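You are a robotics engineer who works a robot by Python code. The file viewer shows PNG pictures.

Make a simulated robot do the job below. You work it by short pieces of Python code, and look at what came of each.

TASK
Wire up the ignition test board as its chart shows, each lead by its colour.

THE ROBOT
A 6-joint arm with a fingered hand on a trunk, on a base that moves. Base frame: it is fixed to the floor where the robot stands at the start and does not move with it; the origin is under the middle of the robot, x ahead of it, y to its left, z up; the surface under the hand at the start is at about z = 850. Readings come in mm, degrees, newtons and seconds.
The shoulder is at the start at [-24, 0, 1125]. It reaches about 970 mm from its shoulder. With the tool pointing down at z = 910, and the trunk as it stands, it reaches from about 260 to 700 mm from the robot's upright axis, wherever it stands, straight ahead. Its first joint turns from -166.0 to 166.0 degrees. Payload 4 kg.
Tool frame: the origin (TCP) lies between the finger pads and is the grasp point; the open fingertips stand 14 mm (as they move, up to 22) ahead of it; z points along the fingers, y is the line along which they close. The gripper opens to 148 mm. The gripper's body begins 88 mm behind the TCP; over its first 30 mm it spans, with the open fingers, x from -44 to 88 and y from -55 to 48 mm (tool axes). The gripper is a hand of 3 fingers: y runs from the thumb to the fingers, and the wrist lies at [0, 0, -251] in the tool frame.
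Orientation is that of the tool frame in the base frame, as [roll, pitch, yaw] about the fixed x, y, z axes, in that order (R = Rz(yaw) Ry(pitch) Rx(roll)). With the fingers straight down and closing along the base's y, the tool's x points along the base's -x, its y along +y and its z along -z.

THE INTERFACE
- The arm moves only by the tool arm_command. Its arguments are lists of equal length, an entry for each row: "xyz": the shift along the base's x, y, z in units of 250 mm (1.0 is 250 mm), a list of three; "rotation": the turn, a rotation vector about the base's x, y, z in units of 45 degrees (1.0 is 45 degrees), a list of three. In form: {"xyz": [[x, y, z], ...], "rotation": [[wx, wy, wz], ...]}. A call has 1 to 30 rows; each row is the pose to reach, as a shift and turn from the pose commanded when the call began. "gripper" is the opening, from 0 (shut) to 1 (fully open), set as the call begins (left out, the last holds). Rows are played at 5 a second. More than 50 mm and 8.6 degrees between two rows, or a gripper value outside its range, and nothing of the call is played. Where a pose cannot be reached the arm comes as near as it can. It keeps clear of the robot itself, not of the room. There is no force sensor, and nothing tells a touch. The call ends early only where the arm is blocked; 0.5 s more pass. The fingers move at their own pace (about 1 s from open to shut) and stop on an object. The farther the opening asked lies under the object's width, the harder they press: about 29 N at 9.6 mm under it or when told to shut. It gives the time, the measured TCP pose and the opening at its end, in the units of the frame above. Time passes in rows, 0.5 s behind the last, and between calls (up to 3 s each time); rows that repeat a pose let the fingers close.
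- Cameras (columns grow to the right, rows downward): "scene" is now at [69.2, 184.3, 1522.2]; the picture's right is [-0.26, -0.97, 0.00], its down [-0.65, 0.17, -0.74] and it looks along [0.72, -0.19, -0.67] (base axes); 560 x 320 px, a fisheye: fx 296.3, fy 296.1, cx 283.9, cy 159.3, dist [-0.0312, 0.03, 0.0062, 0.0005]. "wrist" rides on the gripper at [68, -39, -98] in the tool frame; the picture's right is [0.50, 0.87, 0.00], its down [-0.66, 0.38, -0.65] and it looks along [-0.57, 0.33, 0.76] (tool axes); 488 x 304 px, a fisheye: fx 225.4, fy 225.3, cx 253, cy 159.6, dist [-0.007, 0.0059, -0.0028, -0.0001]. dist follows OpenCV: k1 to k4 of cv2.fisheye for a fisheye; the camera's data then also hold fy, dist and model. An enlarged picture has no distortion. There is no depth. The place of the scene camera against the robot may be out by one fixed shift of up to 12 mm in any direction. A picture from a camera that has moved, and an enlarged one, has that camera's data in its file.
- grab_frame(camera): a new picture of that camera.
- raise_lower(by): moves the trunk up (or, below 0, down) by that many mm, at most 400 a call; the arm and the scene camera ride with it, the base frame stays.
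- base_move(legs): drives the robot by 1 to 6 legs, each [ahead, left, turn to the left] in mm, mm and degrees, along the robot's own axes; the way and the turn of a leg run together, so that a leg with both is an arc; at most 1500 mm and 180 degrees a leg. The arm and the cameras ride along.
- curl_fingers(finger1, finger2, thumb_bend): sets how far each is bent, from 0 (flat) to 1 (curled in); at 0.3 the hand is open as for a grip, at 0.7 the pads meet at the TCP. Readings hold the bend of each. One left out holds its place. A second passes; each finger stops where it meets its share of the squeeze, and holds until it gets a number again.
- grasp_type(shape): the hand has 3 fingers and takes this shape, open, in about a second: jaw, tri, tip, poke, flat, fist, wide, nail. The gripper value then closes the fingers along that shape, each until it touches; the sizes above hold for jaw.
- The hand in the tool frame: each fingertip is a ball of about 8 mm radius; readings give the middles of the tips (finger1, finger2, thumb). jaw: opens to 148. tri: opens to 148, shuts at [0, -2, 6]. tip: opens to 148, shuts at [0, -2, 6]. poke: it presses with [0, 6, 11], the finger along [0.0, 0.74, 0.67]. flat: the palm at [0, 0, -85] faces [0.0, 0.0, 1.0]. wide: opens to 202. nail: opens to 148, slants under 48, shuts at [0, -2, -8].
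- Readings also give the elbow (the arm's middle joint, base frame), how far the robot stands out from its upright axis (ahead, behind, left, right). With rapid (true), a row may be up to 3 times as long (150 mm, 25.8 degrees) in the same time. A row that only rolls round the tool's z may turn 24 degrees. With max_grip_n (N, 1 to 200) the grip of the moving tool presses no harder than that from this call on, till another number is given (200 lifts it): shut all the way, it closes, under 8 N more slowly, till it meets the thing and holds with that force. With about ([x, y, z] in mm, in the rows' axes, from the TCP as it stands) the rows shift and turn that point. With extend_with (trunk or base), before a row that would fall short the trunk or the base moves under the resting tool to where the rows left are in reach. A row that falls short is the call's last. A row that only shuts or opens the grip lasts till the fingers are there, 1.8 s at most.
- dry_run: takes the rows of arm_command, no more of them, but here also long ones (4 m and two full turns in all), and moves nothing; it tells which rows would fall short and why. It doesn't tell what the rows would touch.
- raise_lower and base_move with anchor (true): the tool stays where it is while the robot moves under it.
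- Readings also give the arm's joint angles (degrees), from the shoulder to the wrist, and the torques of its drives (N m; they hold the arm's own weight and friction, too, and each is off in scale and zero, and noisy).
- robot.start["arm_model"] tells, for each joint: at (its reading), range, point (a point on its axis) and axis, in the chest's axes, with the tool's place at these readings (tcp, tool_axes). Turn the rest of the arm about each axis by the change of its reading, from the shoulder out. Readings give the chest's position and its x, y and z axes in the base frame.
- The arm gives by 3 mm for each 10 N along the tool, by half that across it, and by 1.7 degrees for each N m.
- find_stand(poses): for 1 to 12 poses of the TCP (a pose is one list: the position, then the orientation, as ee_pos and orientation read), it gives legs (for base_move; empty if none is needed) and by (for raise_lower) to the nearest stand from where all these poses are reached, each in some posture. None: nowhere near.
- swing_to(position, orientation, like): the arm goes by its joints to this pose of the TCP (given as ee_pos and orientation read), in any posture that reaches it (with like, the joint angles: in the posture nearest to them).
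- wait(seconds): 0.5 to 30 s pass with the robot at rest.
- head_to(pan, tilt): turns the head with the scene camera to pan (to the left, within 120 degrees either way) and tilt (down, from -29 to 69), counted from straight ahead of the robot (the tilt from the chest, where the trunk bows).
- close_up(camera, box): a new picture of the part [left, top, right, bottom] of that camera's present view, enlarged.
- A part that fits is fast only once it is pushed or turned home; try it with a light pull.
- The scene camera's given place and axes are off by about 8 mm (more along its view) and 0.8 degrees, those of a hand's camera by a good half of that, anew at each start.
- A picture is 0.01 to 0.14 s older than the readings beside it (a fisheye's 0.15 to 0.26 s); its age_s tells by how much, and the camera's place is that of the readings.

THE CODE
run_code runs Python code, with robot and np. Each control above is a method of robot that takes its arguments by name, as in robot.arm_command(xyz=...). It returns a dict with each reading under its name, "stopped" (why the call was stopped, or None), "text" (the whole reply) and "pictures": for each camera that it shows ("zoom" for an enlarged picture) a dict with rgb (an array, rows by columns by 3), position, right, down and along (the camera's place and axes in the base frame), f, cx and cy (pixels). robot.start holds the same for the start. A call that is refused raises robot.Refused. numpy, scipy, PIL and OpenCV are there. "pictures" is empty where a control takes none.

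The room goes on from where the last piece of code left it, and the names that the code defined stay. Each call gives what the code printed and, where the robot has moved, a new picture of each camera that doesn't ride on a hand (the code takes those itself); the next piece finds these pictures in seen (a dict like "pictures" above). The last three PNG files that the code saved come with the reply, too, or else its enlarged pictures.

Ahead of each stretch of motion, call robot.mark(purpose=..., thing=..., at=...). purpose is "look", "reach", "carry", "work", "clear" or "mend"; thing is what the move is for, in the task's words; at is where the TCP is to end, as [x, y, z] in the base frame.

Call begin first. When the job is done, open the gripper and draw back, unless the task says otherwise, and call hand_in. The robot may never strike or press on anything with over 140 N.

Request:
begin()

```text
The code runs in /workdir/runs/start0.
time: 0.0
ee_pos: [416.0, 69.7, 1345.5]
orientation: [-180.0, 0.1, -180.0]
finger_gap: 148.2
shape: jaw
bend: [0.3, 0.3, 0.3]
fingertips: [[71.6, 40.7, 6.2], [-70.6, 41.0, 5.6], [-0.1, -81.9, 6.2]]
joint angles: [-10.5, 4.9, 0.0, 65.0, -1.4, 102.6, -79.9]
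joint torques: [0.34, -13.07, -0.25, -7.25, 0.06, 0.0, 0.0]
elbow: [91.3, 11.3, 1479.7]
trunk travel left (down, up): [-275.0, 42.0]
robot x, y, heading: [-1.8, -1.2, -0.1]
stands out: [499.0, 278.0, 353.0, 260.0]
chest position: [-54.0, -0.0, 1129.7]
chest axes: [[0.9912, 0.0, -0.1322], [0.0, 1.0, 0.0], [0.1322, 0.0, 0.9912]]
head pan, tilt: [-14.8, 42.1]
at 0 s; pictures: scene
```

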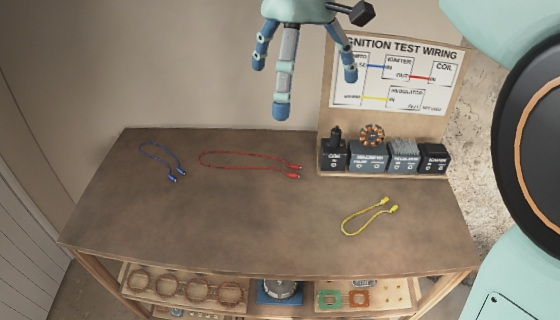

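```python
import json
from PIL import Image
print(robot.start.keys())
print(robot.start['arm_model'])
p=robot.start['pictures']
for k in p: print(k,{a:b for a,b in p[k].items() if a!='rgb'})
z1=robot.close_up(camera='scene',box=[320,20,480,120])
z2=robot.close_up(camera='scene',box=[310,115,460,190])
print(z1['text'])
print({a:b for a,b in z1['pictures']['zoom'].items() if a!='rgb'}, z1['pictures']['zoom']['rgb'].shape)
w=robot.grab_frame(camera='wrist')
Image.fromarray(z1['pictures']['zoom']['rgb']).save('a.png')
Image.fromarray(z2['pictures']['zoom']['rgb']).save('b.png')
Image.fromarray(w['pictures']['wrist']['rgb']).save('c.png')
```

```text
dict_keys(['stopped', 'text', 'time', 'ee_pos', 'orientation', 'finger_gap', 'shape', 'bend', 'fingertips', 'joint angles', 'joint torques', 'elbow', 'trunk travel left (down, up)', 'robot x, y, heading', 'stands out', 'chest position', 'chest axes', 'head pan, tilt', 'pictures', 'arm_model'])
{'at': [-10.45, 4.87, 0.0, 64.96, -1.41, 102.64, -79.93], 'range': [[-164.0, 164.0], [-84.0, 118.0], [0.0, 0.0], [2.0, 147.0], [-164.0, 164.0], [-115.0, 115.0], [-172.0, 172.0]], 'point': [[30.0, 0.0, -167.5], [30.0, 0.0, 0.0], [39.4, 1.7, 111.9], [98.5, 12.6, 369.8], [187.7, 29.1, 443.6], [404.6, 69.1, 524.7], [413.9, 69.1, 455.3]], 'axis': [[0.0, 0.0, -1.0], [-0.1815, 0.9834, 0.0], [0.0, 0.0, 0.0], [-0.1815, 0.9834, 0.0], [0.9231, 0.1703, 0.3448], [-0.173, 0.9846, -0.0232], [0.1331, 0.0001, -0.9911]], 'slides': [False, False, False, False, False, False, False], 'tcp': [438.0, 69.1, 276.2], 'tool_axes': [[-0.9911, 0.0002, -0.1331], [0.0002, 1.0, 0.0001], [0.1331, 0.0001, -0.9911]]}
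scene {'position': array([  69.2,  184.3, 1522.2]), 'right': array([-0.256 , -0.9667,  0.    ]), 'down': array([-0.6478,  0.1715, -0.7422]), 'along': array([ 0.7175, -0.19  , -0.6701]), 'f': 296.3, 'cx': 283.9, 'cy': 159.3, 'fy': 296.1, 'dist': array([-0.0312,  0.03  ,  0.0062,  0.0005]), 'model': 'fisheye', 'age_s': 0.227}
wrist {'position': array([ 348.3,   31. , 1443.5]), 'right': array([-4.988e-01,  8.667e-01,  3.000e-04]), 'down': array([0.6545, 0.3764, 0.6557]), 'along': array([ 0.5682,  0.3272, -0.755 ]), 'f': 225.4, 'cx': 253.0, 'cy': 159.6, 'fy': 225.3, 'dist': array([-0.007 ,  0.0059, -0.0028, -0.0001]), 'model': 'fisheye', 'age_s': 0.218}
2.54 times; it has an f, cx and cy of its own
{'position': array([  69.2,  184.3, 1522.2]), 'right': array([-0.256 , -0.9667,  0.    ]), 'down': array([-0.6478,  0.1715, -0.7422]), 'along': array([ 0.7175, -0.19  , -0.6701]), 'f': 752.8, 'cx': -93.0, 'cy': 562.5, 'age_s': 0.227} (560, 560, 3)
at 0 s; pictures: a.png, b.png, c.png
```

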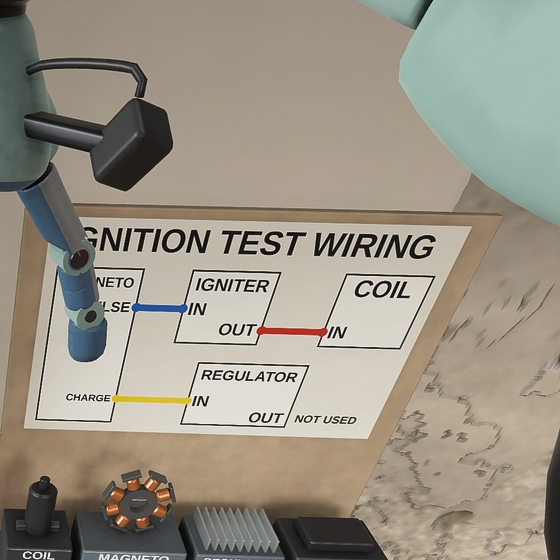

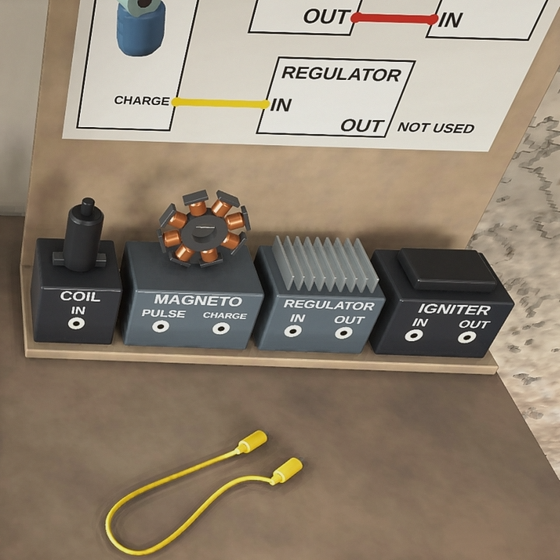

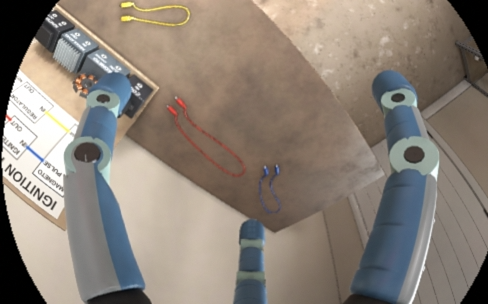

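```python
def cu(cam,box,name=None):
    z=robot.close_up(camera=cam,box=box)['pictures']['zoom']
    if name: Image.fromarray(z['rgb']).save(name)
    return z
zb=cu('scene',[130,132,200,192],'a.png')
zr=cu('scene',[255,140,315,200],'b.png')
zy=cu('scene',[335,180,405,245],'c.png')
for z in (zb,zr,zy): print(z['f'],z['cx'],z['cy'],z['rgb'].shape, z['along'])
```

```text
1949.4 1128.5 260.2 (560, 560, 3) [ 0.7175 -0.19   -0.6701]
2089.0 272.3 203.3 (560, 560, 3) [ 0.7175 -0.19   -0.6701]
2034.8 -355.7 -116.1 (560, 560, 3) [ 0.7175 -0.19   -0.6701]
at 0 s; pictures: a.png, b.png, c.png
```

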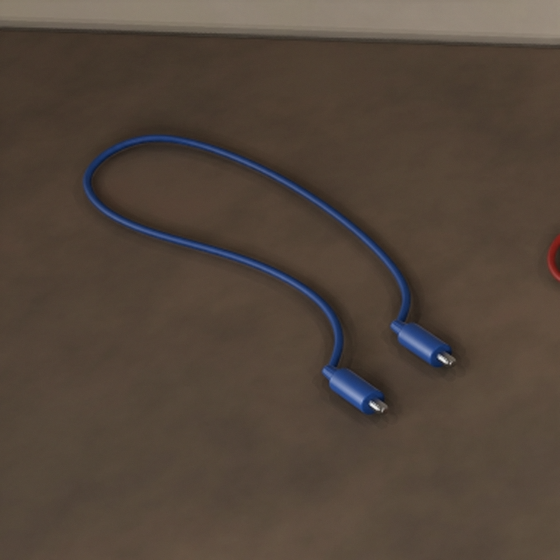

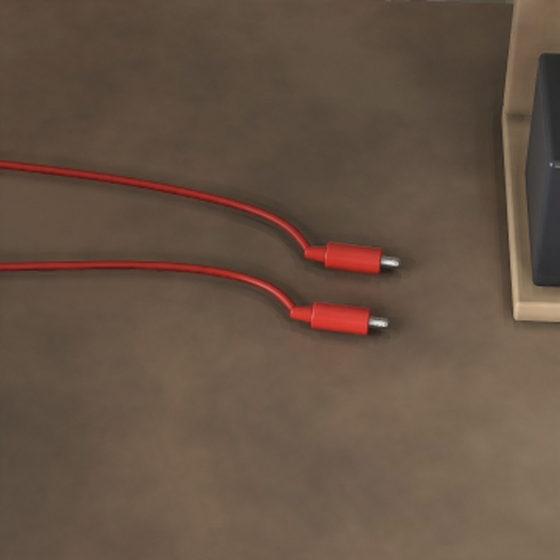

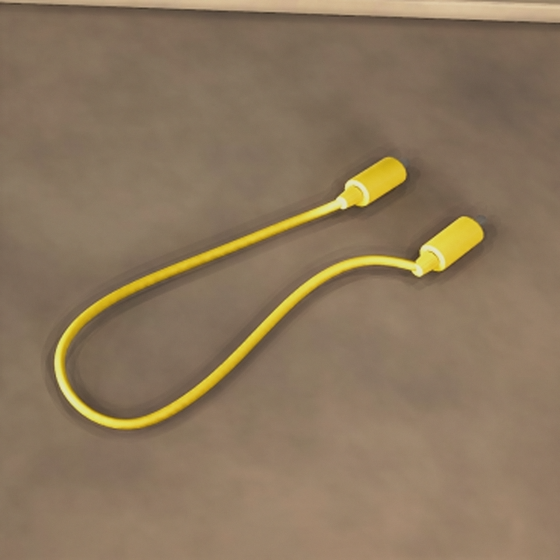

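```python
zs1=cu('scene',[315,130,385,185],'a.png')
zs2=cu('scene',[385,130,455,185],'b.png')
zw=cu('wrist',[25,0,175,130],'c.png')
for z in (zs1,zs2,zw): print(z['f'],z['cx'],z['cy'],z['rgb'].shape, z['along'])
```

```text
2089.0 -203.7 293.3 (560, 560, 3) [ 0.7175 -0.19   -0.6701]
1846.0 -658.3 292.6 (560, 560, 3) [ 0.7175 -0.19   -0.6701]
243.2 521.3 521.3 (488, 488, 3) [ 0.5682  0.3272 -0.755 ]
at 0 s; pictures: a.png, b.png, c.png
```

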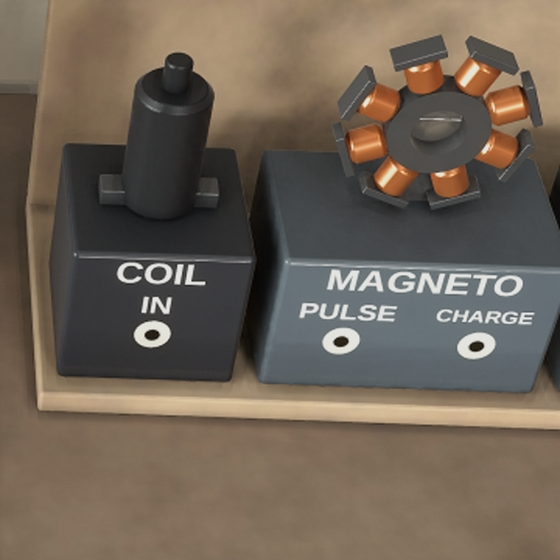

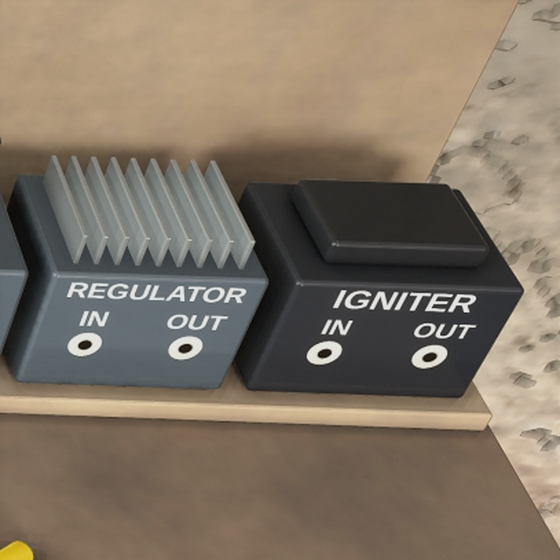

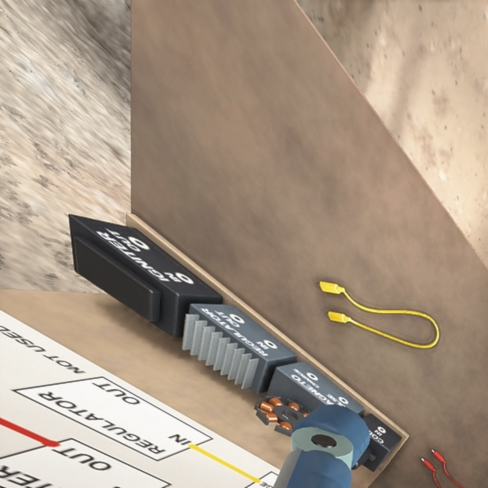

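```python
zw1=cu('wrist',[112,0,152,30],'a.png')
zw2=cu('wrist',[158,88,198,123],'b.png')
zw3=cu('wrist',[250,152,294,192],'c.png')
for z in (zw1,zw2,zw3): print(z['f'],z['cx'],z['cy'],z['rgb'].shape, z['along'])
```

```text
1312.4 1211.1 1393.8 (488, 488, 3) [ 0.5682  0.3272 -0.755 ]
1820.5 897.1 716.1 (488, 488, 3) [ 0.5682  0.3272 -0.755 ]
1820.5 87.5 141.5 (488, 488, 3) [ 0.5682  0.3272 -0.755 ]
at 0 s; pictures: a.png, b.png, c.png
```

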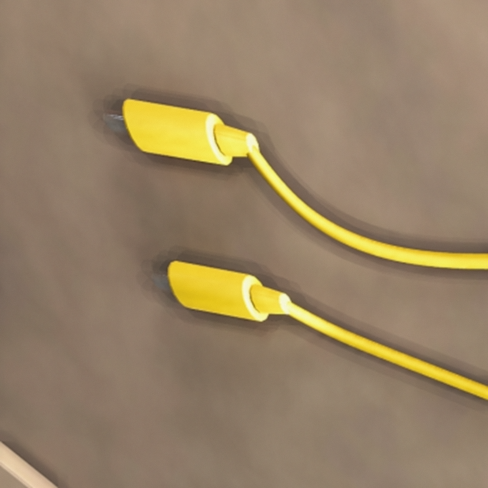

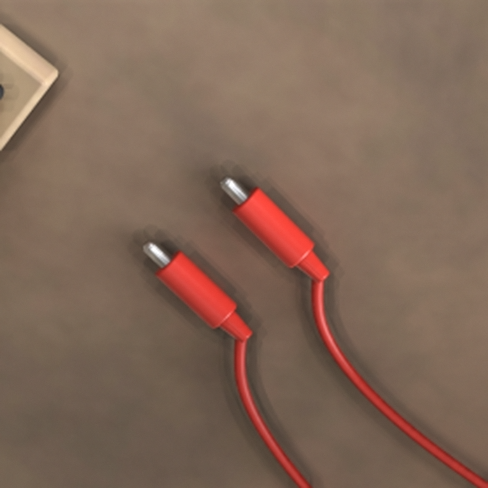

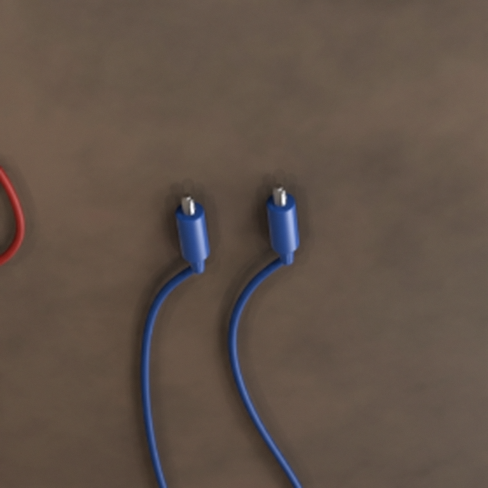

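```python
from scipy.spatial.transform import Rotation as Rot
import cv2
def ray(p,u,v):
    if p.get('model')=='fisheye':
        K=np.array([[p['f'],0,p['cx']],[0,p['fy'],p['cy']],[0,0,1.]])
        x,y=cv2.fisheye.undistortPoints(np.array([[[u,v]]],float),K,np.array(p['dist'],float))[0,0]
    else:
        x=(u-p['cx'])/p['f'];y=(v-p['cy'])/p['f']
    d=x*np.array(p['right'])+y*np.array(p['down'])+np.array(p['along'])
    return np.array(p['position'],float),d/np.linalg.norm(d)
def onz(p,u,v,z):
    o,d=ray(p,u,v); return o+d*(z-o[2])/d[2]
def tri(*obs):
    A=np.zeros((3,3));b=np.zeros(3);rs=[]
    for p,u,v in obs:
        o,d=ray(p,u,v);M=np.eye(3)-np.outer(d,d);A+=M;b+=M@o;rs.append((o,M))
    X=np.linalg.solve(A,b)
    return X,[round(float(np.linalg.norm(M@(X-o))),1) for o,M in rs]
def proj(p,X):
    d=np.array(X,float)-p['position'];c=np.array([d@p['right'],d@p['down'],d@p['along']])
    if p.get('model')=='fisheye':
        r=np.hypot(c[0],c[1]);th=np.arctan2(r,c[2]);k=p['dist']
        td=th*(1+k[0]*th**2+k[1]*th**4+k[2]*th**6+k[3]*th**8)
        return np.array([p['cx']+p['f']*td*c[0]/r,p['cy']+p['fy']*td*c[1]/r])
    return np.array([p['cx']+p['f']*c[0]/c[2],p['cy']+p['f']*c[1]/c[2]])
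np.set_printoptions(precision=1,suppress=True)
pts={'redA_tip':((zr,399,262),(zw2,224,180)),'redA_tail':((zr,306,253),(zw2,322,276)),
'redB_tip':((zr,389,323),(zw2,146,245)),'redB_tail':((zr,293,313),(zw2,246,337)),
'blueA_tip':((zb,453,362),(zw3,187,199)),'blueA_tail':((zb,394,324),(zw3,198,269)),
'blueB_tip':((zb,385,409),(zw3,279,190)),'blueB_tail':((zb,326,370),(zw3,288,261)),
'yelA_tail':((zy,342,203),(zw1,286,304)),'yelB_tail':((zy,418,268),(zw1,252,145)),
}
# check the assignment by rays
for k,(a,b) in pts.items():
    print(k,tri(a,b),onz(*a,856),onz(*b,856))
zw4=cu('wrist',[25,0,85,60],'a.png')
zw5=cu('wrist',[65,30,125,90],'b.png')
zw6=cu('wrist',[110,65,170,125],'c.png')
```

```text
redA_tip (array([649.2, -23.8, 935.2]), [1.2, 1.2]) [728.5 -50.8 856. ] [695.2 -33.5 856. ]
redA_tail (array([666.1,  10.9, 933.1]), [1.1, 1.1]) [745.3 -10.9 856. ] [713.3   6.8 856. ]
redB_tip (array([806.9, -70.3, 736.9]), [4.8, 4.8]) [691.9 -34.6 856. ] [732.4 -50.2 856. ]
redB_tail (array([824.4, -21.6, 741.2]), [5.9, 5.9]) [709.    5.3 856. ] [750.4  -9.3 856. ]
blueA_tip (array([780.3, 327.6, 873.7]), [3.7, 3.7]) [795.1 329.  856. ] [797.7 340.2 856. ]
blueA_tail (array([814.1, 354.6, 873.4]), [3.3, 3.3]) [829.8 356.8 856. ] [832.  367.5 856. ]
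blueB_tip (array([755.5, 357.7, 875.2]), [3.7, 3.7]) [771.1 360.1 856. ] [773.  372.3 856. ]
blueB_tail (array([788.5, 384.6, 875.3]), [3.6, 3.6]) [805.1 387.9 856. ] [807.3 400.2 856. ]
yelA_tail (array([ 520.7, -240.2,  849.4]), [1.4, 1.4]) [ 516.6 -234.6  856. ] [ 518.4 -238.5  856. ]
yelB_tail (array([ 482.2, -253.4,  849.6]), [1.6, 1.6]) [ 478.6 -247.6  856. ] [ 480.3 -252.   856. ]
at 0 s; pictures: a.png, b.png, c.png
```

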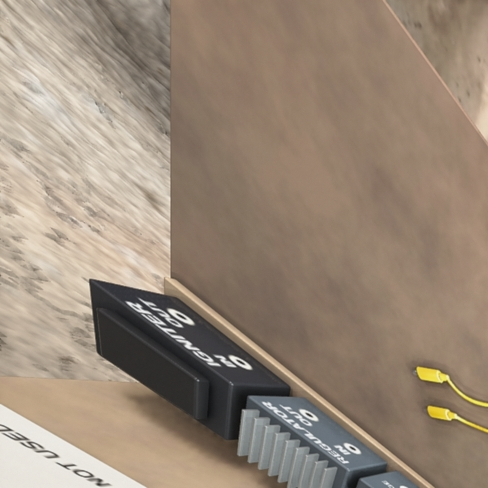

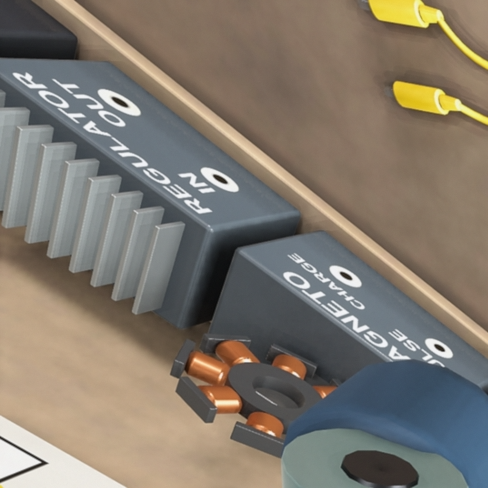

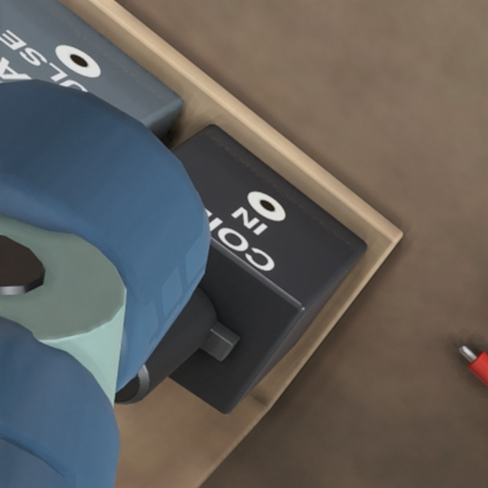

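```python
pts.update({'redA_tip':((zr,399,262),(zw2,146,245)),'redA_tail':((zr,306,253),(zw2,246,337)),
'redB_tip':((zr,389,323),(zw2,224,180)),'redB_tail':((zr,293,313),(zw2,322,276))})
spts={'coil':((zs1,152.5,334.5),(zw6,266,206)),
'pulse':((zs1,341,341.5),(zw6,78,61)),
'charge':((zs1,476.5,346),(zw5,343,275)),
'regin':((zs2,85,344.5),(zw5,220,178.5)),
'regout':((zs2,185,348),(zw5,119,101.5)),
'ignin':((zs2,324,353),(zw4,237,363)),
'ignout':((zs2,429.5,357),(zw4,179,317)),
'boardcorner':((zs1,39,389),(zw6,401,233))}
for k,(a,b) in {**pts,**spts}.items():
    print(k,tri(a,b),onz(*a,856),onz(*b,856))
```

```text
redA_tip (array([735.7, -52.1, 849.7]), [1.3, 1.3]) [728.5 -50.8 856. ] [732.4 -50.2 856. ]
redA_tail (array([753. , -11.2, 850.1]), [2.0, 2.0]) [745.3 -10.9 856. ] [750.4  -9.3 856. ]
redB_tip (array([696.9, -35. , 851.7]), [1.3, 1.3]) [691.9 -34.6 856. ] [695.2 -33.5 856. ]
redB_tail (array([714.9,   5.3, 851.3]), [1.8, 1.8]) [709.    5.3 856. ] [713.3   6.8 856. ]
blueA_tip (array([780.3, 327.6, 873.7]), [3.7, 3.7]) [795.1 329.  856. ] [797.7 340.2 856. ]
blueA_tail (array([814.1, 354.6, 873.4]), [3.3, 3.3]) [829.8 356.8 856. ] [832.  367.5 856. ]
blueB_tip (array([755.5, 357.7, 875.2]), [3.7, 3.7]) [771.1 360.1 856. ] [773.  372.3 856. ]
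blueB_tail (array([788.5, 384.6, 875.3]), [3.6, 3.6]) [805.1 387.9 856. ] [807.3 400.2 856. ]
yelA_tail (array([ 520.7, -240.2,  849.4]), [1.4, 1.4]) [ 516.6 -234.6  856. ] [ 518.4 -238.5  856. ]
yelB_tail (array([ 482.2, -253.4,  849.6]), [1.6, 1.6]) [ 478.6 -247.6  856. ] [ 480.3 -252.   856. ]
coil (array([ 691.6, -146. ,  877.8]), [0.5, 0.5]) [ 712.4 -157.6  856. ] [ 705.  -152.4  856. ]
pulse (array([ 667.6, -228.5,  875.2]), [0.4, 0.4]) [ 685.6 -240.4  856. ] [ 678.3 -237.6  856. ]
charge (array([ 650.2, -288. ,  874.2]), [1.4, 1.4]) [ 666.7 -299.7  856. ] [ 659.5 -299.7  856. ]
regin (array([ 626.9, -354.6,  875.9]), [1.3, 1.3]) [ 644.  -369.5  856. ] [ 636.5 -369.6  856. ]
regout (array([ 612.3, -403.2,  875.4]), [1.8, 1.8]) [ 628.3 -418.5  856. ] [ 621.2 -420.3  856. ]
ignin (array([ 597.8, -478.7,  867.8]), [3.2, 3.2]) [ 606.5 -486.1  856. ] [ 603.  -493.3  856. ]
ignout (array([ 579.4, -525.3,  870.6]), [2.8, 2.8]) [ 590.  -537.1  856. ] [ 585.4 -543.4  856. ]
boardcorner (array([677.2, -88.3, 871.3]), [0.5, 0.5]) [691.9 -94.3 856. ] [685.7 -92.  856. ]
at 0 s; pictures: none, as the robot has not moved
```

```python
zh=cu('scene',[240,0,380,125],'a.png')
zh2=cu('wrist',[60,60,160,190],'b.png')
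zh3=cu('wrist',[215,205,295,300],'c.png')
help(robot.curl_fingers); help(robot.arm_command)
print([a for a in dir(robot) if not a.startswith('_')])
```

```text
Help on function call in module __main__:

call(**given)

Help on function call in module __main__:

call(**given)

['Refused', 'start']
at 0 s; pictures: a.png, b.png, c.png
```

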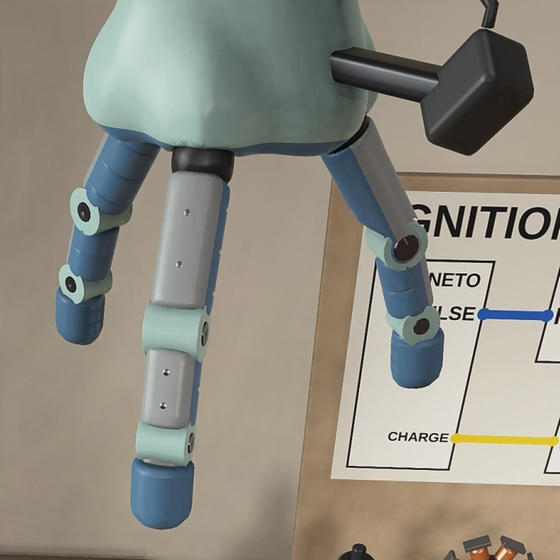

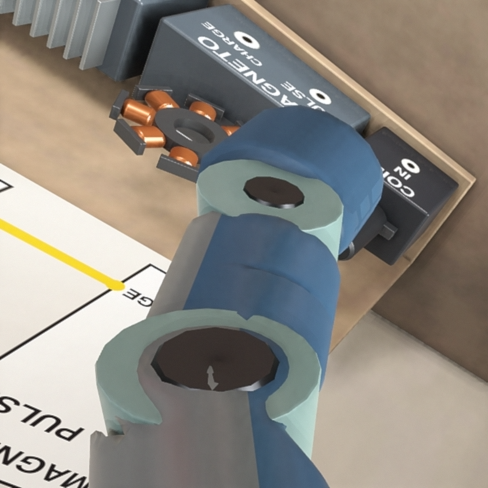

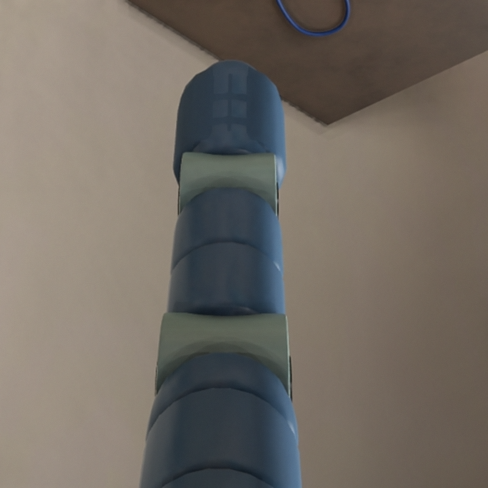

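```python
def Rof(r): return Rot.from_euler('xyz',r['orientation'],degrees=True).as_matrix()
s=robot.start; R0=Rof(s); P0=np.array(s['ee_pos'])
for t in s['fingertips']:
    X=P0+R0@np.array(t)
    print(t,X,proj(zh,X),proj(zh2,X),proj(zh3,X),'mm/px',round(((X-zh['position'])@zh['along'])/zh['f'],3),round(((X-zh2['position'])@zh2['along'])/zh2['f'],3),round(((X-zh3['position'])@zh3['along'])/zh3['f'],3))
# thumb joints: intersect with thumb plane (tool x=0), near face offset
def inplane(p,u,v,n,off):
    o,d=ray(p,u,v); o=R0.T@(o-P0); d=R0.T@d
    t=(off-o@n)/(d@n); return o+t*d
for uv in [(405,247),(421,326),(418,388),(345,135)]:
    print(uv,inplane(zh,*uv,np.array([1.,0,0]),9))
for uv in [(215,358),(274,191)]:
    print(uv,inplane(zh2,*uv,np.array([1.,0,0]),9))
```

```text
[71.6, 40.7, 6.2] [ 344.4  110.4 1339.2] [174.4 492.8] [1136.2  152.2] [ 873.4 -561.2] mm/px 0.326 0.179 0.111
[-70.6, 41.0, 5.6] [ 486.6  110.7 1340. ] [ 87.2 313.7] [740.5 547.4] [234.2  77.3] mm/px 0.424 0.319 0.197
[-0.1, -81.9, 6.2] [ 416.1  -12.2 1339.3] [425.4 354.1] [343.3 158.1] [-407.5 -551.6] mm/px 0.398 0.18 0.111
(405, 247) [  9.  -61.1 -41.1]
(421, 326) [  9.  -72.8 -10.4]
(418, 388) [  9.  -76.1  15.6]
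(345, 135) [  9.  -33.5 -79.8]
(215, 358) [  9. -67. -52.]
(274, 191) [  9.  -77.7 -22.4]
at 0 s; pictures: none, as the robot has not moved
```

```python
sc0=robot.start['pictures']['scene']
for nm,uv in dict(FL=(58,242),Fmid=(270,275),FR=(478,262),BL=(122,128),Bmid=(310,130),R=(447,182)).items(): print(nm,onz(sc0,*uv,848))
UP=np.array([0,0,1.])
EA=np.array([-np.sqrt(3)/2,-0.5,0]); EZ=np.array([0,0,1.]); EP=np.cross(EZ,EA)
def Rgrip(yaw,tilt,ea=None):
    ea=EA if ea is None else ea
    a=np.array([np.cos(np.radians(yaw)),np.sin(np.radians(yaw)),0]);t=np.radians(tilt)
    z=-UP*np.cos(t)+a*np.sin(t); f=a*np.cos(t)+UP*np.sin(t)
    W=np.c_[f,np.cross(z,f),z]; T=np.c_[ea,np.cross(EZ,ea),EZ]
    return W@T.T
def eul(R): return Rot.from_matrix(R).as_euler('xyz',degrees=True)
def dry(poses,P,R):
    xyz=[list((np.array(p)-P)/250) for p,r in poses]; rot=[list(Rot.from_matrix(r@R.T).as_rotvec(degrees=True)/45) for p,r in poses]
    return robot.dry_run(xyz=xyz,rotation=rot)
for nm,p,yaw in [('yelA',(535,-250,865),-32),('yelB',(497,-263,865),-32),('charge',(630,-282,895),-16.5),('coil',(672,-140,895),-16.5),('ignout',(560,-520,895),-16.5),('redA',(745,-30,865),-113),('redB',(706,-15,865),-113),('blueA',(815,350,865),-142)]:
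    r=dry([(p,Rgrip(yaw,20))],P0,R0)
    print(nm,r['text'])
```

```text
FL [596.2 784.7 848. ]
Fmid [387.8 135.4 848. ]
FR [ 224.2 -431.9  848. ]
BL [1173.1  630.5  848. ]
Bmid [ 927.9 -146.8  848. ]
R [ 530.9 -527.1  848. ]
yelA every row is in reach
fingertips at the last pose, as now bent (base frame): [[472.0, -211.0, 831.0], [608.0, -212.0, 873.0], [532.0, -332.0, 873.0]]
yelB every row is in reach
fingertips at the last pose, as now bent (base frame): [[434.0, -224.0, 831.0], [570.0, -225.0, 873.0], [494.0, -345.0, 873.0]]
charge every row is in reach
fingertips at the last pose, as now bent (base frame): [[559.0, -261.0, 861.0], [690.0, -226.0, 903.0], [649.0, -362.0, 903.0]]
coil every row is in reach
fingertips at the last pose, as now bent (base frame): [[601.0, -119.0, 861.0], [732.0, -84.0, 903.0], [691.0, -220.0, 903.0]]
ignout every row is in reach
fingertips at the last pose, as now bent (base frame): [[489.0, -499.0, 861.0], [620.0, -464.0, 903.0], [579.0, -600.0, 903.0]]
redA would fall short: row 1 (row 1: the arm is stretched; short by 124.0 mm and 18.0 degrees; no clear posture reaches the last pose from here; it does with the base 200.0 mm ahead and 0.0 to the left; with extend_with the robot looks for a place from which the rows are in reach)
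fingertips at the last pose, as now bent (base frame): [[775.0, 38.0, 831.0], [795.0, -96.0, 873.0], [664.0, -40.0, 873.0]]
redB would fall short: row 1 (row 1: the arm is stretched; short by 67.0 mm and 10.0 degrees; no clear posture reaches the last pose from here; it does with the base 100.0 mm ahead and 0.0 to the left; it does with the tool turned by [4.0, -28.0, 9.0] degrees about the base axes; with extend_with the robot looks for a place from which the rows are in reach)
fingertips at the last pose, as now bent (base frame): [[736.0, 53.0, 831.0], [756.0, -81.0, 873.0], [625.0, -25.0, 873.0]]
blueA would fall short: row 1 (row 1: the arm is stretched; short by 376.0 mm and 63.0 degrees; no clear posture reaches the last pose from here; it does with the base 450.0 mm ahead and 0.0 to the left; with extend_with the robot looks for a place from which the rows are in reach)
fingertips at the last pose, as now bent (base frame): [[875.0, 396.0, 831.0], [827.0, 269.0, 873.0], [740.0, 380.0, 873.0]]
at 0 s; pictures: scene
```

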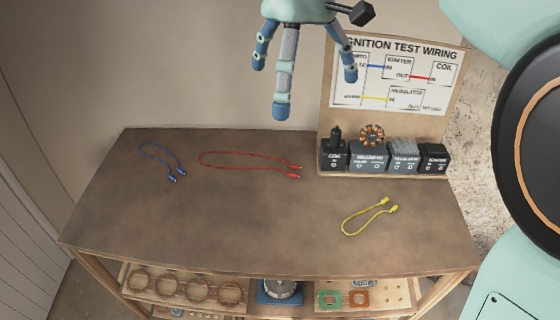

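```python
def pose(p,yaw,t): return list(map(float,p))+list(map(float,eul(Rgrip(yaw,t))))
for t in (10,20,30):
  S={k:pose(p,y,t) for k,p,y in [('yelA',(535,-250,865),-32),('yelB',(497,-263,865),-32),('charge',(630,-282,895),-16.5),('coil',(672,-140,895),-16.5),('pulse',(648,-222,895),-16.5),('ignin',(578,-472,895),-16.5),('ignout',(560,-520,895),-16.5),('redA',(745,-30,865),-113),('redB',(706,-15,865),-113),('blueA',(815,350,865),-142),('blueB',(790,380,865),-142)]}
  for names in (['redA','coil'],['redB','ignout'],['redA','redB','coil','ignout'],['blueA'],['blueB'],['blueB','pulse']):
    r=robot.find_stand(poses=[S[n] for n in names])
    print(t,names,r['text'].replace('\n',' | '))
```

```text
10 ['redA', 'coil'] legs: [[150.0, 300.0, 0.0], [0.0, 0.0, 60.0]] | by: 0.0
10 ['redB', 'ignout'] legs: None | by: None
10 ['redA', 'redB', 'coil', 'ignout'] legs: None | by: None
10 ['blueA'] legs: [[900.0, 975.0, 0.0]] | by: 0.0
10 ['blueB'] legs: [[225.0, 600.0, 0.0]] | by: 0.0
10 ['blueB', 'pulse'] legs: [[150.0, 300.0, 0.0], [0.0, 0.0, 90.0]] | by: 0.0
20 ['redA', 'coil'] legs: [[150.0, 300.0, 0.0], [0.0, 0.0, 60.0]] | by: 0.0
20 ['redB', 'ignout'] legs: [[75.0, 75.0, 0.0], [0.0, 0.0, 90.0]] | by: 0.0
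20 ['redA', 'redB', 'coil', 'ignout'] legs: None | by: None
20 ['blueA'] legs: [[900.0, 975.0, 0.0]] | by: 0.0
20 ['blueB'] legs: [[900.0, 975.0, 0.0]] | by: 0.0
20 ['blueB', 'pulse'] legs: None | by: None
30 ['redA', 'coil'] legs: [[150.0, 300.0, 0.0], [0.0, 0.0, 60.0]] | by: 0.0
30 ['redB', 'ignout'] legs: [[75.0, 75.0, 0.0], [0.0, 0.0, 90.0]] | by: 0.0
30 ['redA', 'redB', 'coil', 'ignout'] legs: None | by: None
30 ['blueA'] legs: [[900.0, 975.0, 0.0]] | by: 0.0
30 ['blueB'] legs: [[900.0, 975.0, 0.0]] | by: 0.0
30 ['blueB', 'pulse'] legs: None | by: None
at 0 s; pictures: scene
```

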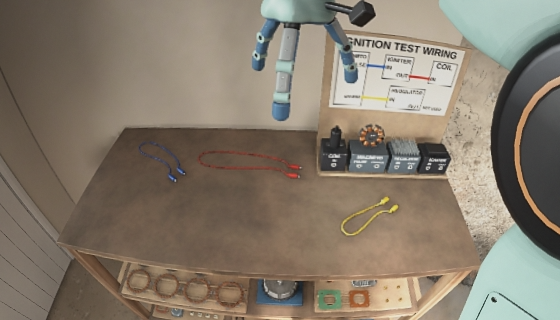

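```python
for x in (660,675,690,705,720,740,770):
    r=dry([((x,0,865),Rgrip(-90,15))],P0,R0)
    print(x,r['text'].split('\n')[0])
for x in (675,690,705,720):
    r=dry([((0,-x,865),Rgrip(-180,15))],P0,R0)
    print('side',x,r['text'].split('\n')[0])
for x in (675,690,705,720):
    r=dry([((x*.5,-x*.866,865),Rgrip(-150,15))],P0,R0)
    print('60',x,r['text'].split('\n')[0])
# lead lengths
def poly(p,uvs,z=850):
    X=np.array([onz(p,u,v,z) for u,v in uvs]); return X,np.linalg.norm(np.diff(X,axis=0),axis=1).sum()
print('blue',poly(zb,[(398,322),(406,298),(385,262),(340,220),(280,180),(220,152),(165,139),(115,148),(87,180),(105,211),(160,235),(240,258),(300,285),(333,320),(338,350),(328,370)])[1])
print('yellow',poly(zy,[(342,203),(270,231),(180,268),(100,305),(66,338),(60,370),(80,408),(125,425),(175,408),(230,363),(290,303),(340,267),(380,260),(418,268)])[1])
zr2=cu('scene',[190,125,310,205],'a.png')
```

```text
660 every row is in reach
675 every row is in reach
690 every row is in reach
705 would fall short: row 1 (row 1: the arm is stretched; short by 15.0 mm and 2.0 degrees; no clear posture reaches the last pose from here; it does with the base 100.0 mm ahead and 0.0 to the left; it does with the tool turned by [-4.0, -14.0, 4.0] degrees about the base axes; with extend_with the robot looks for a place from which the rows are in reach)
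720 would fall short: row 1 (row 1: the arm is stretched; short by 40.0 mm and 4.0 degrees; no clear posture reaches the last pose from here; it does with the base 100.0 mm ahead and 0.0 to the left; it does with the tool turned by [15.0, -25.0, 7.0] degrees about the base axes; with extend_with the robot looks for a place from which the rows are in reach)
740 would fall short: row 1 (row 1: the arm is stretched; short by 74.0 mm and 8.0 degrees; no clear posture reaches the last pose from here; it does with the base 100.0 mm ahead and 0.0 to the left; it does with the tool turned by [15.0, -25.0, 7.0] degrees about the base axes; with extend_with the robot looks for a place from which the rows are in reach)
770 would fall short: row 1 (row 1: the arm is stretched; short by 124.0 mm and 12.0 degrees; no clear posture reaches the last pose from here; it does with the base 200.0 mm ahead and 0.0 to the left; with extend_with the robot looks for a place from which the rows are in reach)
side 675 every row is in reach
side 690 every row is in reach
side 705 every row is in reach
side 720 every row is in reach
60 675 every row is in reach
60 690 every row is in reach
60 705 every row is in reach
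60 720 would fall short: row 1 (row 1: the arm is stretched; short by 19.0 mm and 3.0 degrees; no clear posture reaches the last pose from here; it does with the base 0.0 mm ahead and -100.0 to the left; it does with the tool turned by [-14.0, -26.0, 7.0] degrees about the base axes; with extend_with the robot looks for a place from which the rows are in reach)
blue 526.6482743145056
yellow 354.6888129381463
at 0 s; pictures: scene, a.png
```

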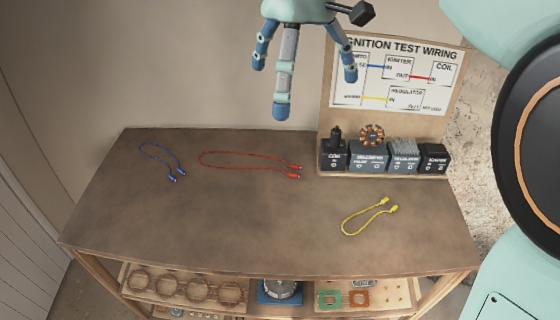

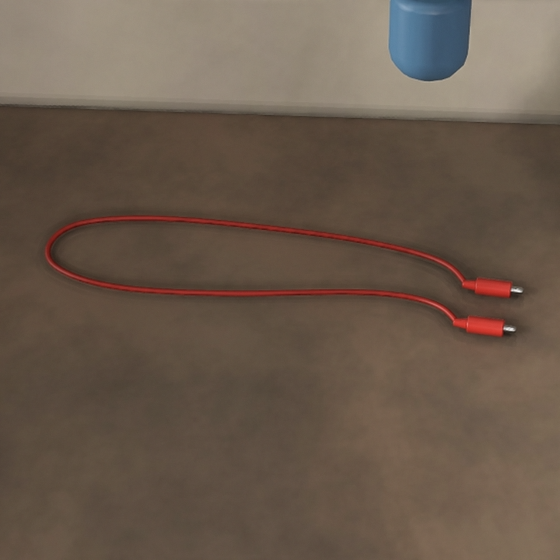

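```python
robot.mark(purpose='reach',thing='yellow lead plug',at=[533,-247,858])
r=robot.grasp_type(shape='poke')
print(r['text'])
zh=cu('scene',[240,0,380,125],'a.png')
w=robot.grab_frame(camera='wrist')['pictures']['wrist']
Image.fromarray(w['rgb']).resize((976,608),Image.LANCZOS).save('b.png')
```

```text
time: 1.6
ee_pos: [416.0, 69.7, 1345.5]
orientation: [-180.0, 0.1, -180.0]
finger_gap: 0.0
shape: poke
bend: [0.78, 0.78, 0.94]
fingertips: [[15.2, 8.9, -29.9], [-15.0, 8.0, -30.9], [-0.3, 5.0, 5.5]]
joint angles: [-10.5, 4.9, 0.0, 65.0, -1.4, 102.6, -79.9]
joint torques: [0.17, -13.44, -0.03, -6.89, -0.04, 0.02, -0.07]
elbow: [91.3, 11.3, 1479.7]
trunk travel left (down, up): [-275.0, 42.0]
robot x, y, heading: [-1.8, -1.2, -0.1]
stands out: [489.0, 278.0, 353.0, 260.0]
chest position: [-54.0, -0.0, 1129.7]
chest axes: [[0.9912, 0.0, -0.1322], [0.0, 1.0, 0.0], [0.1322, 0.0, 0.9912]]
head pan, tilt: [-14.8, 42.1]
at 2 s; pictures: scene, a.png, b.png
```

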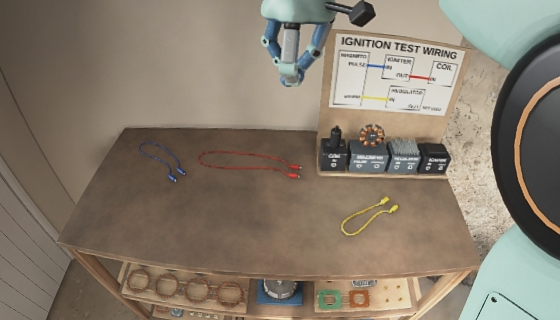

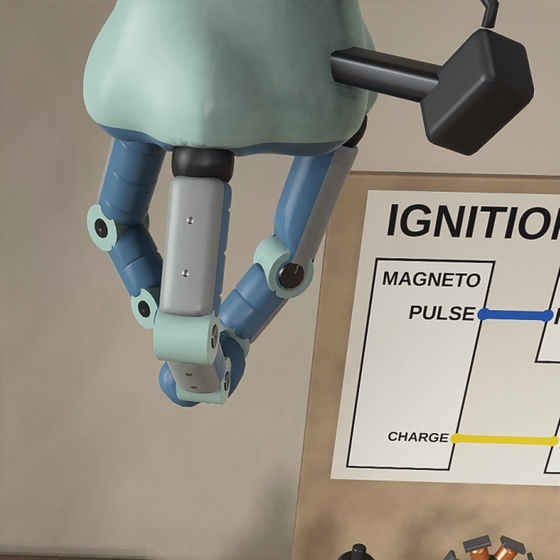

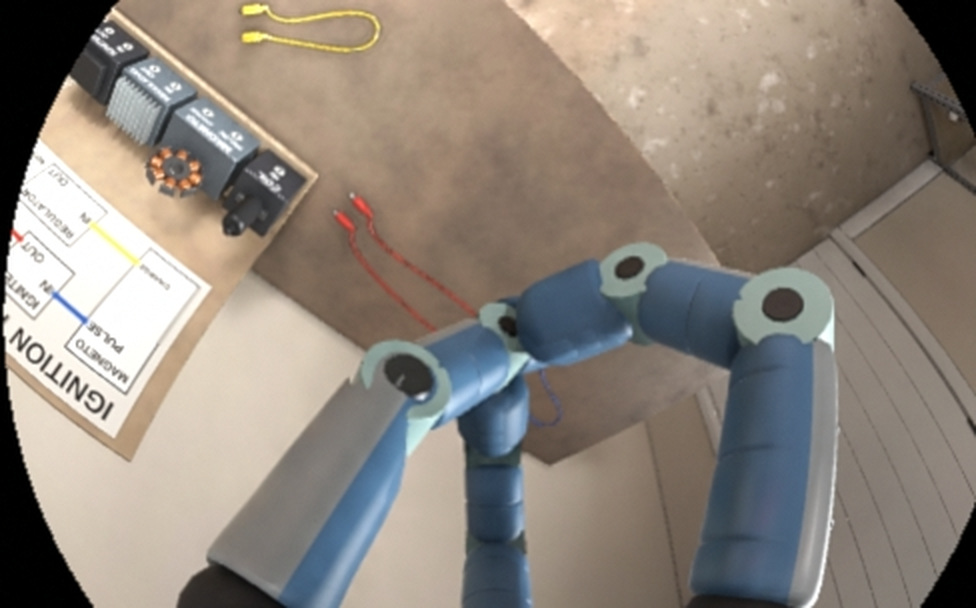

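```python
r=robot.curl_fingers(finger2=0.61,thumb_bend=0.61)
print(r['text'])
zh=cu('scene',[240,0,380,125],'a.png')
w=robot.grab_frame(camera='wrist')['pictures']['wrist']
Image.fromarray(w['rgb']).resize((976,608),Image.LANCZOS).save('b.png')
```

```text
time: 2.9
ee_pos: [416.0, 69.7, 1345.5]
orientation: [-180.0, 0.1, -180.0]
finger_gap: 41.8
shape: fingers
bend: [0.78, 0.78, 0.35]
fingertips: [[16.7, 9.4, -32.2], [-6.5, 3.9, -16.5], [0.0, -26.6, 7.5]]
joint angles: [-10.5, 4.9, 0.0, 65.0, -1.4, 102.6, -79.9]
joint torques: [0.32, -13.11, -0.32, -6.62, 0.07, 0.06, -0.01]
elbow: [91.3, 11.3, 1479.7]
trunk travel left (down, up): [-275.0, 42.0]
robot x, y, heading: [-1.8, -1.2, -0.1]
stands out: [478.0, 278.0, 353.0, 260.0]
chest position: [-54.0, -0.0, 1129.7]
chest axes: [[0.9912, 0.0, -0.1322], [0.0, 1.0, 0.0], [0.1322, 0.0, 0.9912]]
head pan, tilt: [-14.8, 42.1]
at 3 s; pictures: scene, a.png, b.png
```

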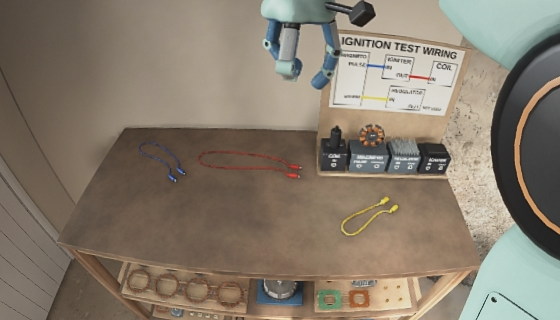

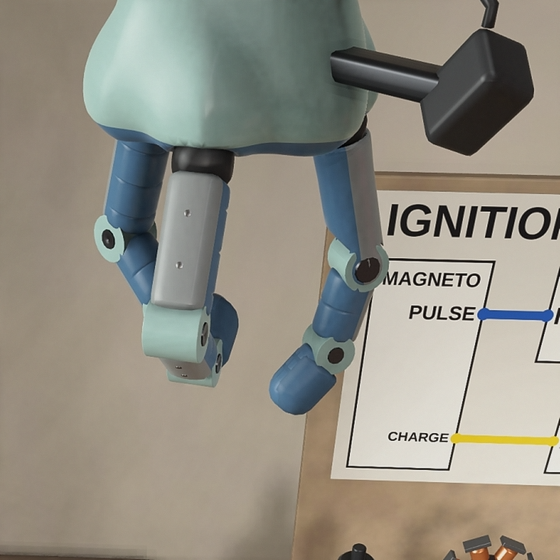

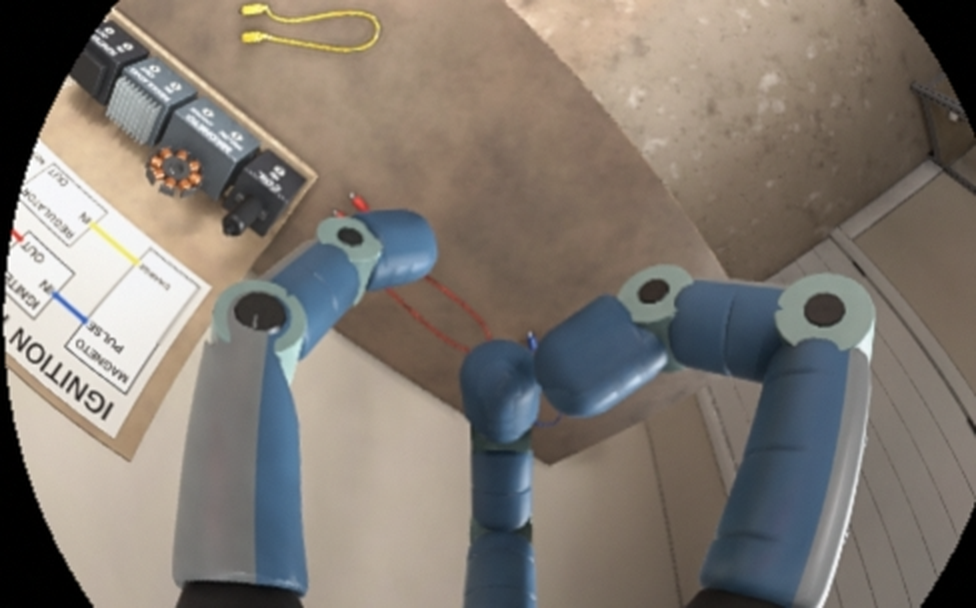

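```python
g=robot.grab_frame(camera='wrist'); print(g['text']); print(g.keys())
w=g['pictures']['wrist']
Image.fromarray(w['rgb']).resize((976,608),Image.LANCZOS).save('b.png')
r=dry([(P0,R0)],P0,R0); print(r['text'])
```

```text
taken
dict_keys(['stopped', 'text', 'taken', 'pictures'])
every row is in reach
fingertips at the last pose, as now bent (base frame): [[400.0, 79.0, 1377.0], [422.0, 72.0, 1362.0], [417.0, 42.0, 1338.0]]
at 3 s; pictures: scene, b.png
```

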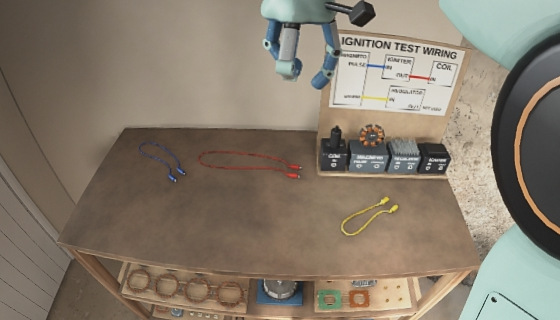

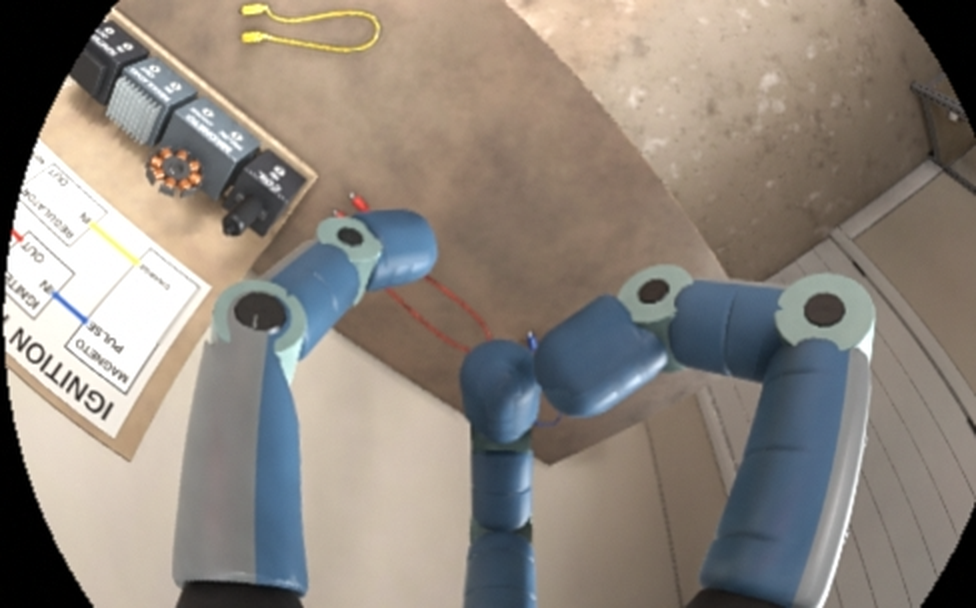

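```python
r=robot.curl_fingers(finger2=0.61)
print(r['text'])
zh=cu('scene',[240,0,380,125],'a.png')
w=robot.grab_frame(camera='wrist')['pictures']['wrist']
Image.fromarray(w['rgb']).resize((976,608),Image.LANCZOS).save('b.png')
```

```text
time: 4.2
ee_pos: [416.0, 69.7, 1345.5]
orientation: [-180.0, 0.1, -180.0]
finger_gap: 28.7
shape: fingers
bend: [0.78, 0.62, 0.62]
fingertips: [[16.7, 9.4, -32.2], [-19.7, 12.1, 5.4], [-0.5, -17.4, -2.1]]
joint angles: [-10.5, 4.9, 0.0, 65.0, -1.4, 102.6, -79.9]
joint torques: [0.25, -13.18, -0.13, -6.85, 0.04, 0.08, -0.02]
elbow: [91.3, 11.3, 1479.7]
trunk travel left (down, up): [-275.0, 42.0]
robot x, y, heading: [-1.8, -1.2, -0.1]
stands out: [478.0, 278.0, 353.0, 260.0]
chest position: [-54.0, -0.0, 1129.7]
chest axes: [[0.9912, 0.0, -0.1322], [0.0, 1.0, 0.0], [0.1322, 0.0, 0.9912]]
head pan, tilt: [-14.8, 42.1]
at 4 s; pictures: scene, a.png, b.png
```

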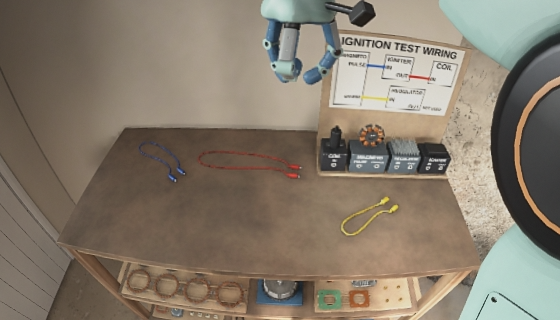

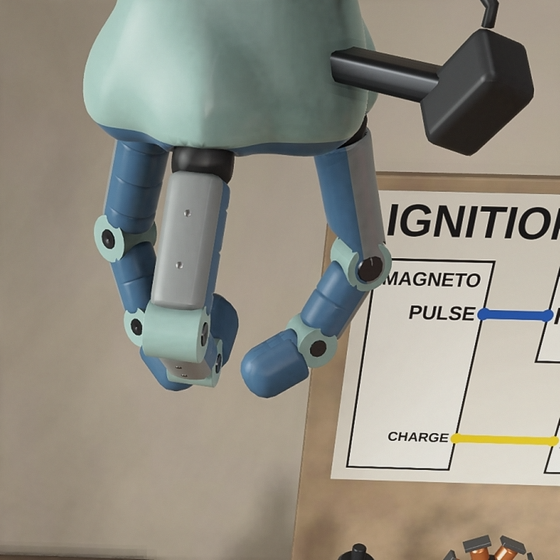

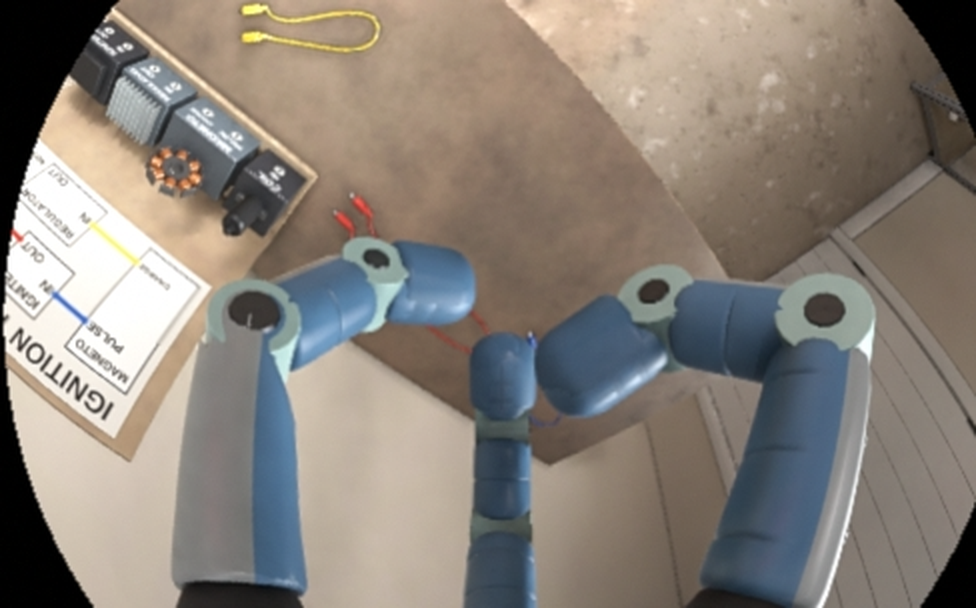

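```python
w0=robot.start['pictures']['wrist']
def rz(p,u,v,fa,off):
    e=np.array([np.cos(np.radians(fa)),np.sin(np.radians(fa)),0]); n=np.cross(EZ,e)
    o=R0.T@(np.array(p['position'])-P0)
    n=n*np.sign(o@n)
    X=inplane(p,u,v,n,off); return np.array([X@e,X[2]])
def ang(a,b): d=np.array(b)-np.array(a); return round(float(np.degrees(np.arctan2(d[0],d[1]))),1),round(float(np.linalg.norm(d)),1)
for nm,fa,m,d,t in [('th open',270,(87,153),(103,99),(82,6.2)),('th poke',270,(203.5,189),(255,163),(-5,5.5)),('th c1',270,(130,156),(175,118),(26.6,7.5)),('th c2',270,(126.5,155.5),(188,129),(17.4,-2.1)),
   ('f1 open',30,(413,155),(398,97.5),(82,6.2)),('f1 poke',30,(392,152),(314.5,133.5),(17.6,-29.9)),('f1 c1',30,(411,155),(327,145.5),(19.2,-32.2))]:
    M=rz(w0,*m,fa,10);D=rz(w0,*d,fa,9)
    print(nm,M,D,ang((40,-95),M),ang(M,D),ang(D,t))
```

```text
th open [ 66.1 -53.1] [ 77.4 -23. ] (31.9, 49.4) (20.5, 32.2) (9.0, 29.5)
th poke [ 25.  -47.9] [  3.9 -21.8] (-17.7, 49.4) (-39.0, 33.6) (-18.0, 28.7)
th c1 [ 52.6 -46.6] [ 44.6 -14.8] (14.6, 50.0) (-14.0, 32.8) (-38.9, 28.7)
th c2 [ 53.7 -47.1] [ 37.3 -18.5] (16.0, 49.9) (-29.9, 33.0) (-50.5, 25.8)
f1 open [ 64.1 -53.2] [ 76.3 -21.3] (29.9, 48.3) (21.0, 34.1) (11.7, 28.1)
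f1 poke [ 58.4 -48.3] [ 35.6 -20.9] (21.6, 50.2) (-39.9, 35.7) (-116.5, 20.1)
f1 c1 [ 63.5 -52.8] [ 38.5 -31.2] (29.1, 48.3) (-49.1, 33.0) (-92.9, 19.3)
at 4 s; pictures: none, as the robot has not moved
```

```python
r=robot.curl_fingers(finger1=0.61,thumb_bend=0.9)
print(r['text'])
zh=cu('scene',[240,0,380,125],'a.png')
w=robot.grab_frame(camera='wrist')['pictures']['wrist']
Image.fromarray(w['rgb']).resize((976,608),Image.LANCZOS).save('b.png')
```

```text
time: 5.5
ee_pos: [416.0, 69.7, 1345.5]
orientation: [-180.0, 0.1, -180.0]
finger_gap: 1.8
shape: fingers
bend: [0.81, 0.61, 0.83]
fingertips: [[5.8, 4.8, -26.8], [-22.5, 12.6, 6.1], [-0.1, 13.2, -14.1]]
joint angles: [-10.5, 4.9, 0.0, 65.0, -1.4, 102.6, -79.9]
joint torques: [0.53, -13.5, -0.36, -6.95, 0.03, 0.07, 0.03]
elbow: [91.3, 11.3, 1479.7]
trunk travel left (down, up): [-275.0, 42.0]
robot x, y, heading: [-1.8, -1.2, -0.1]
stands out: [478.0, 278.0, 353.0, 260.0]
chest position: [-54.0, -0.0, 1129.7]
chest axes: [[0.9912, 0.0, -0.1322], [0.0, 1.0, 0.0], [0.1322, 0.0, 0.9912]]
head pan, tilt: [-14.8, 42.1]
at 5 s; pictures: scene, a.png, b.png
```

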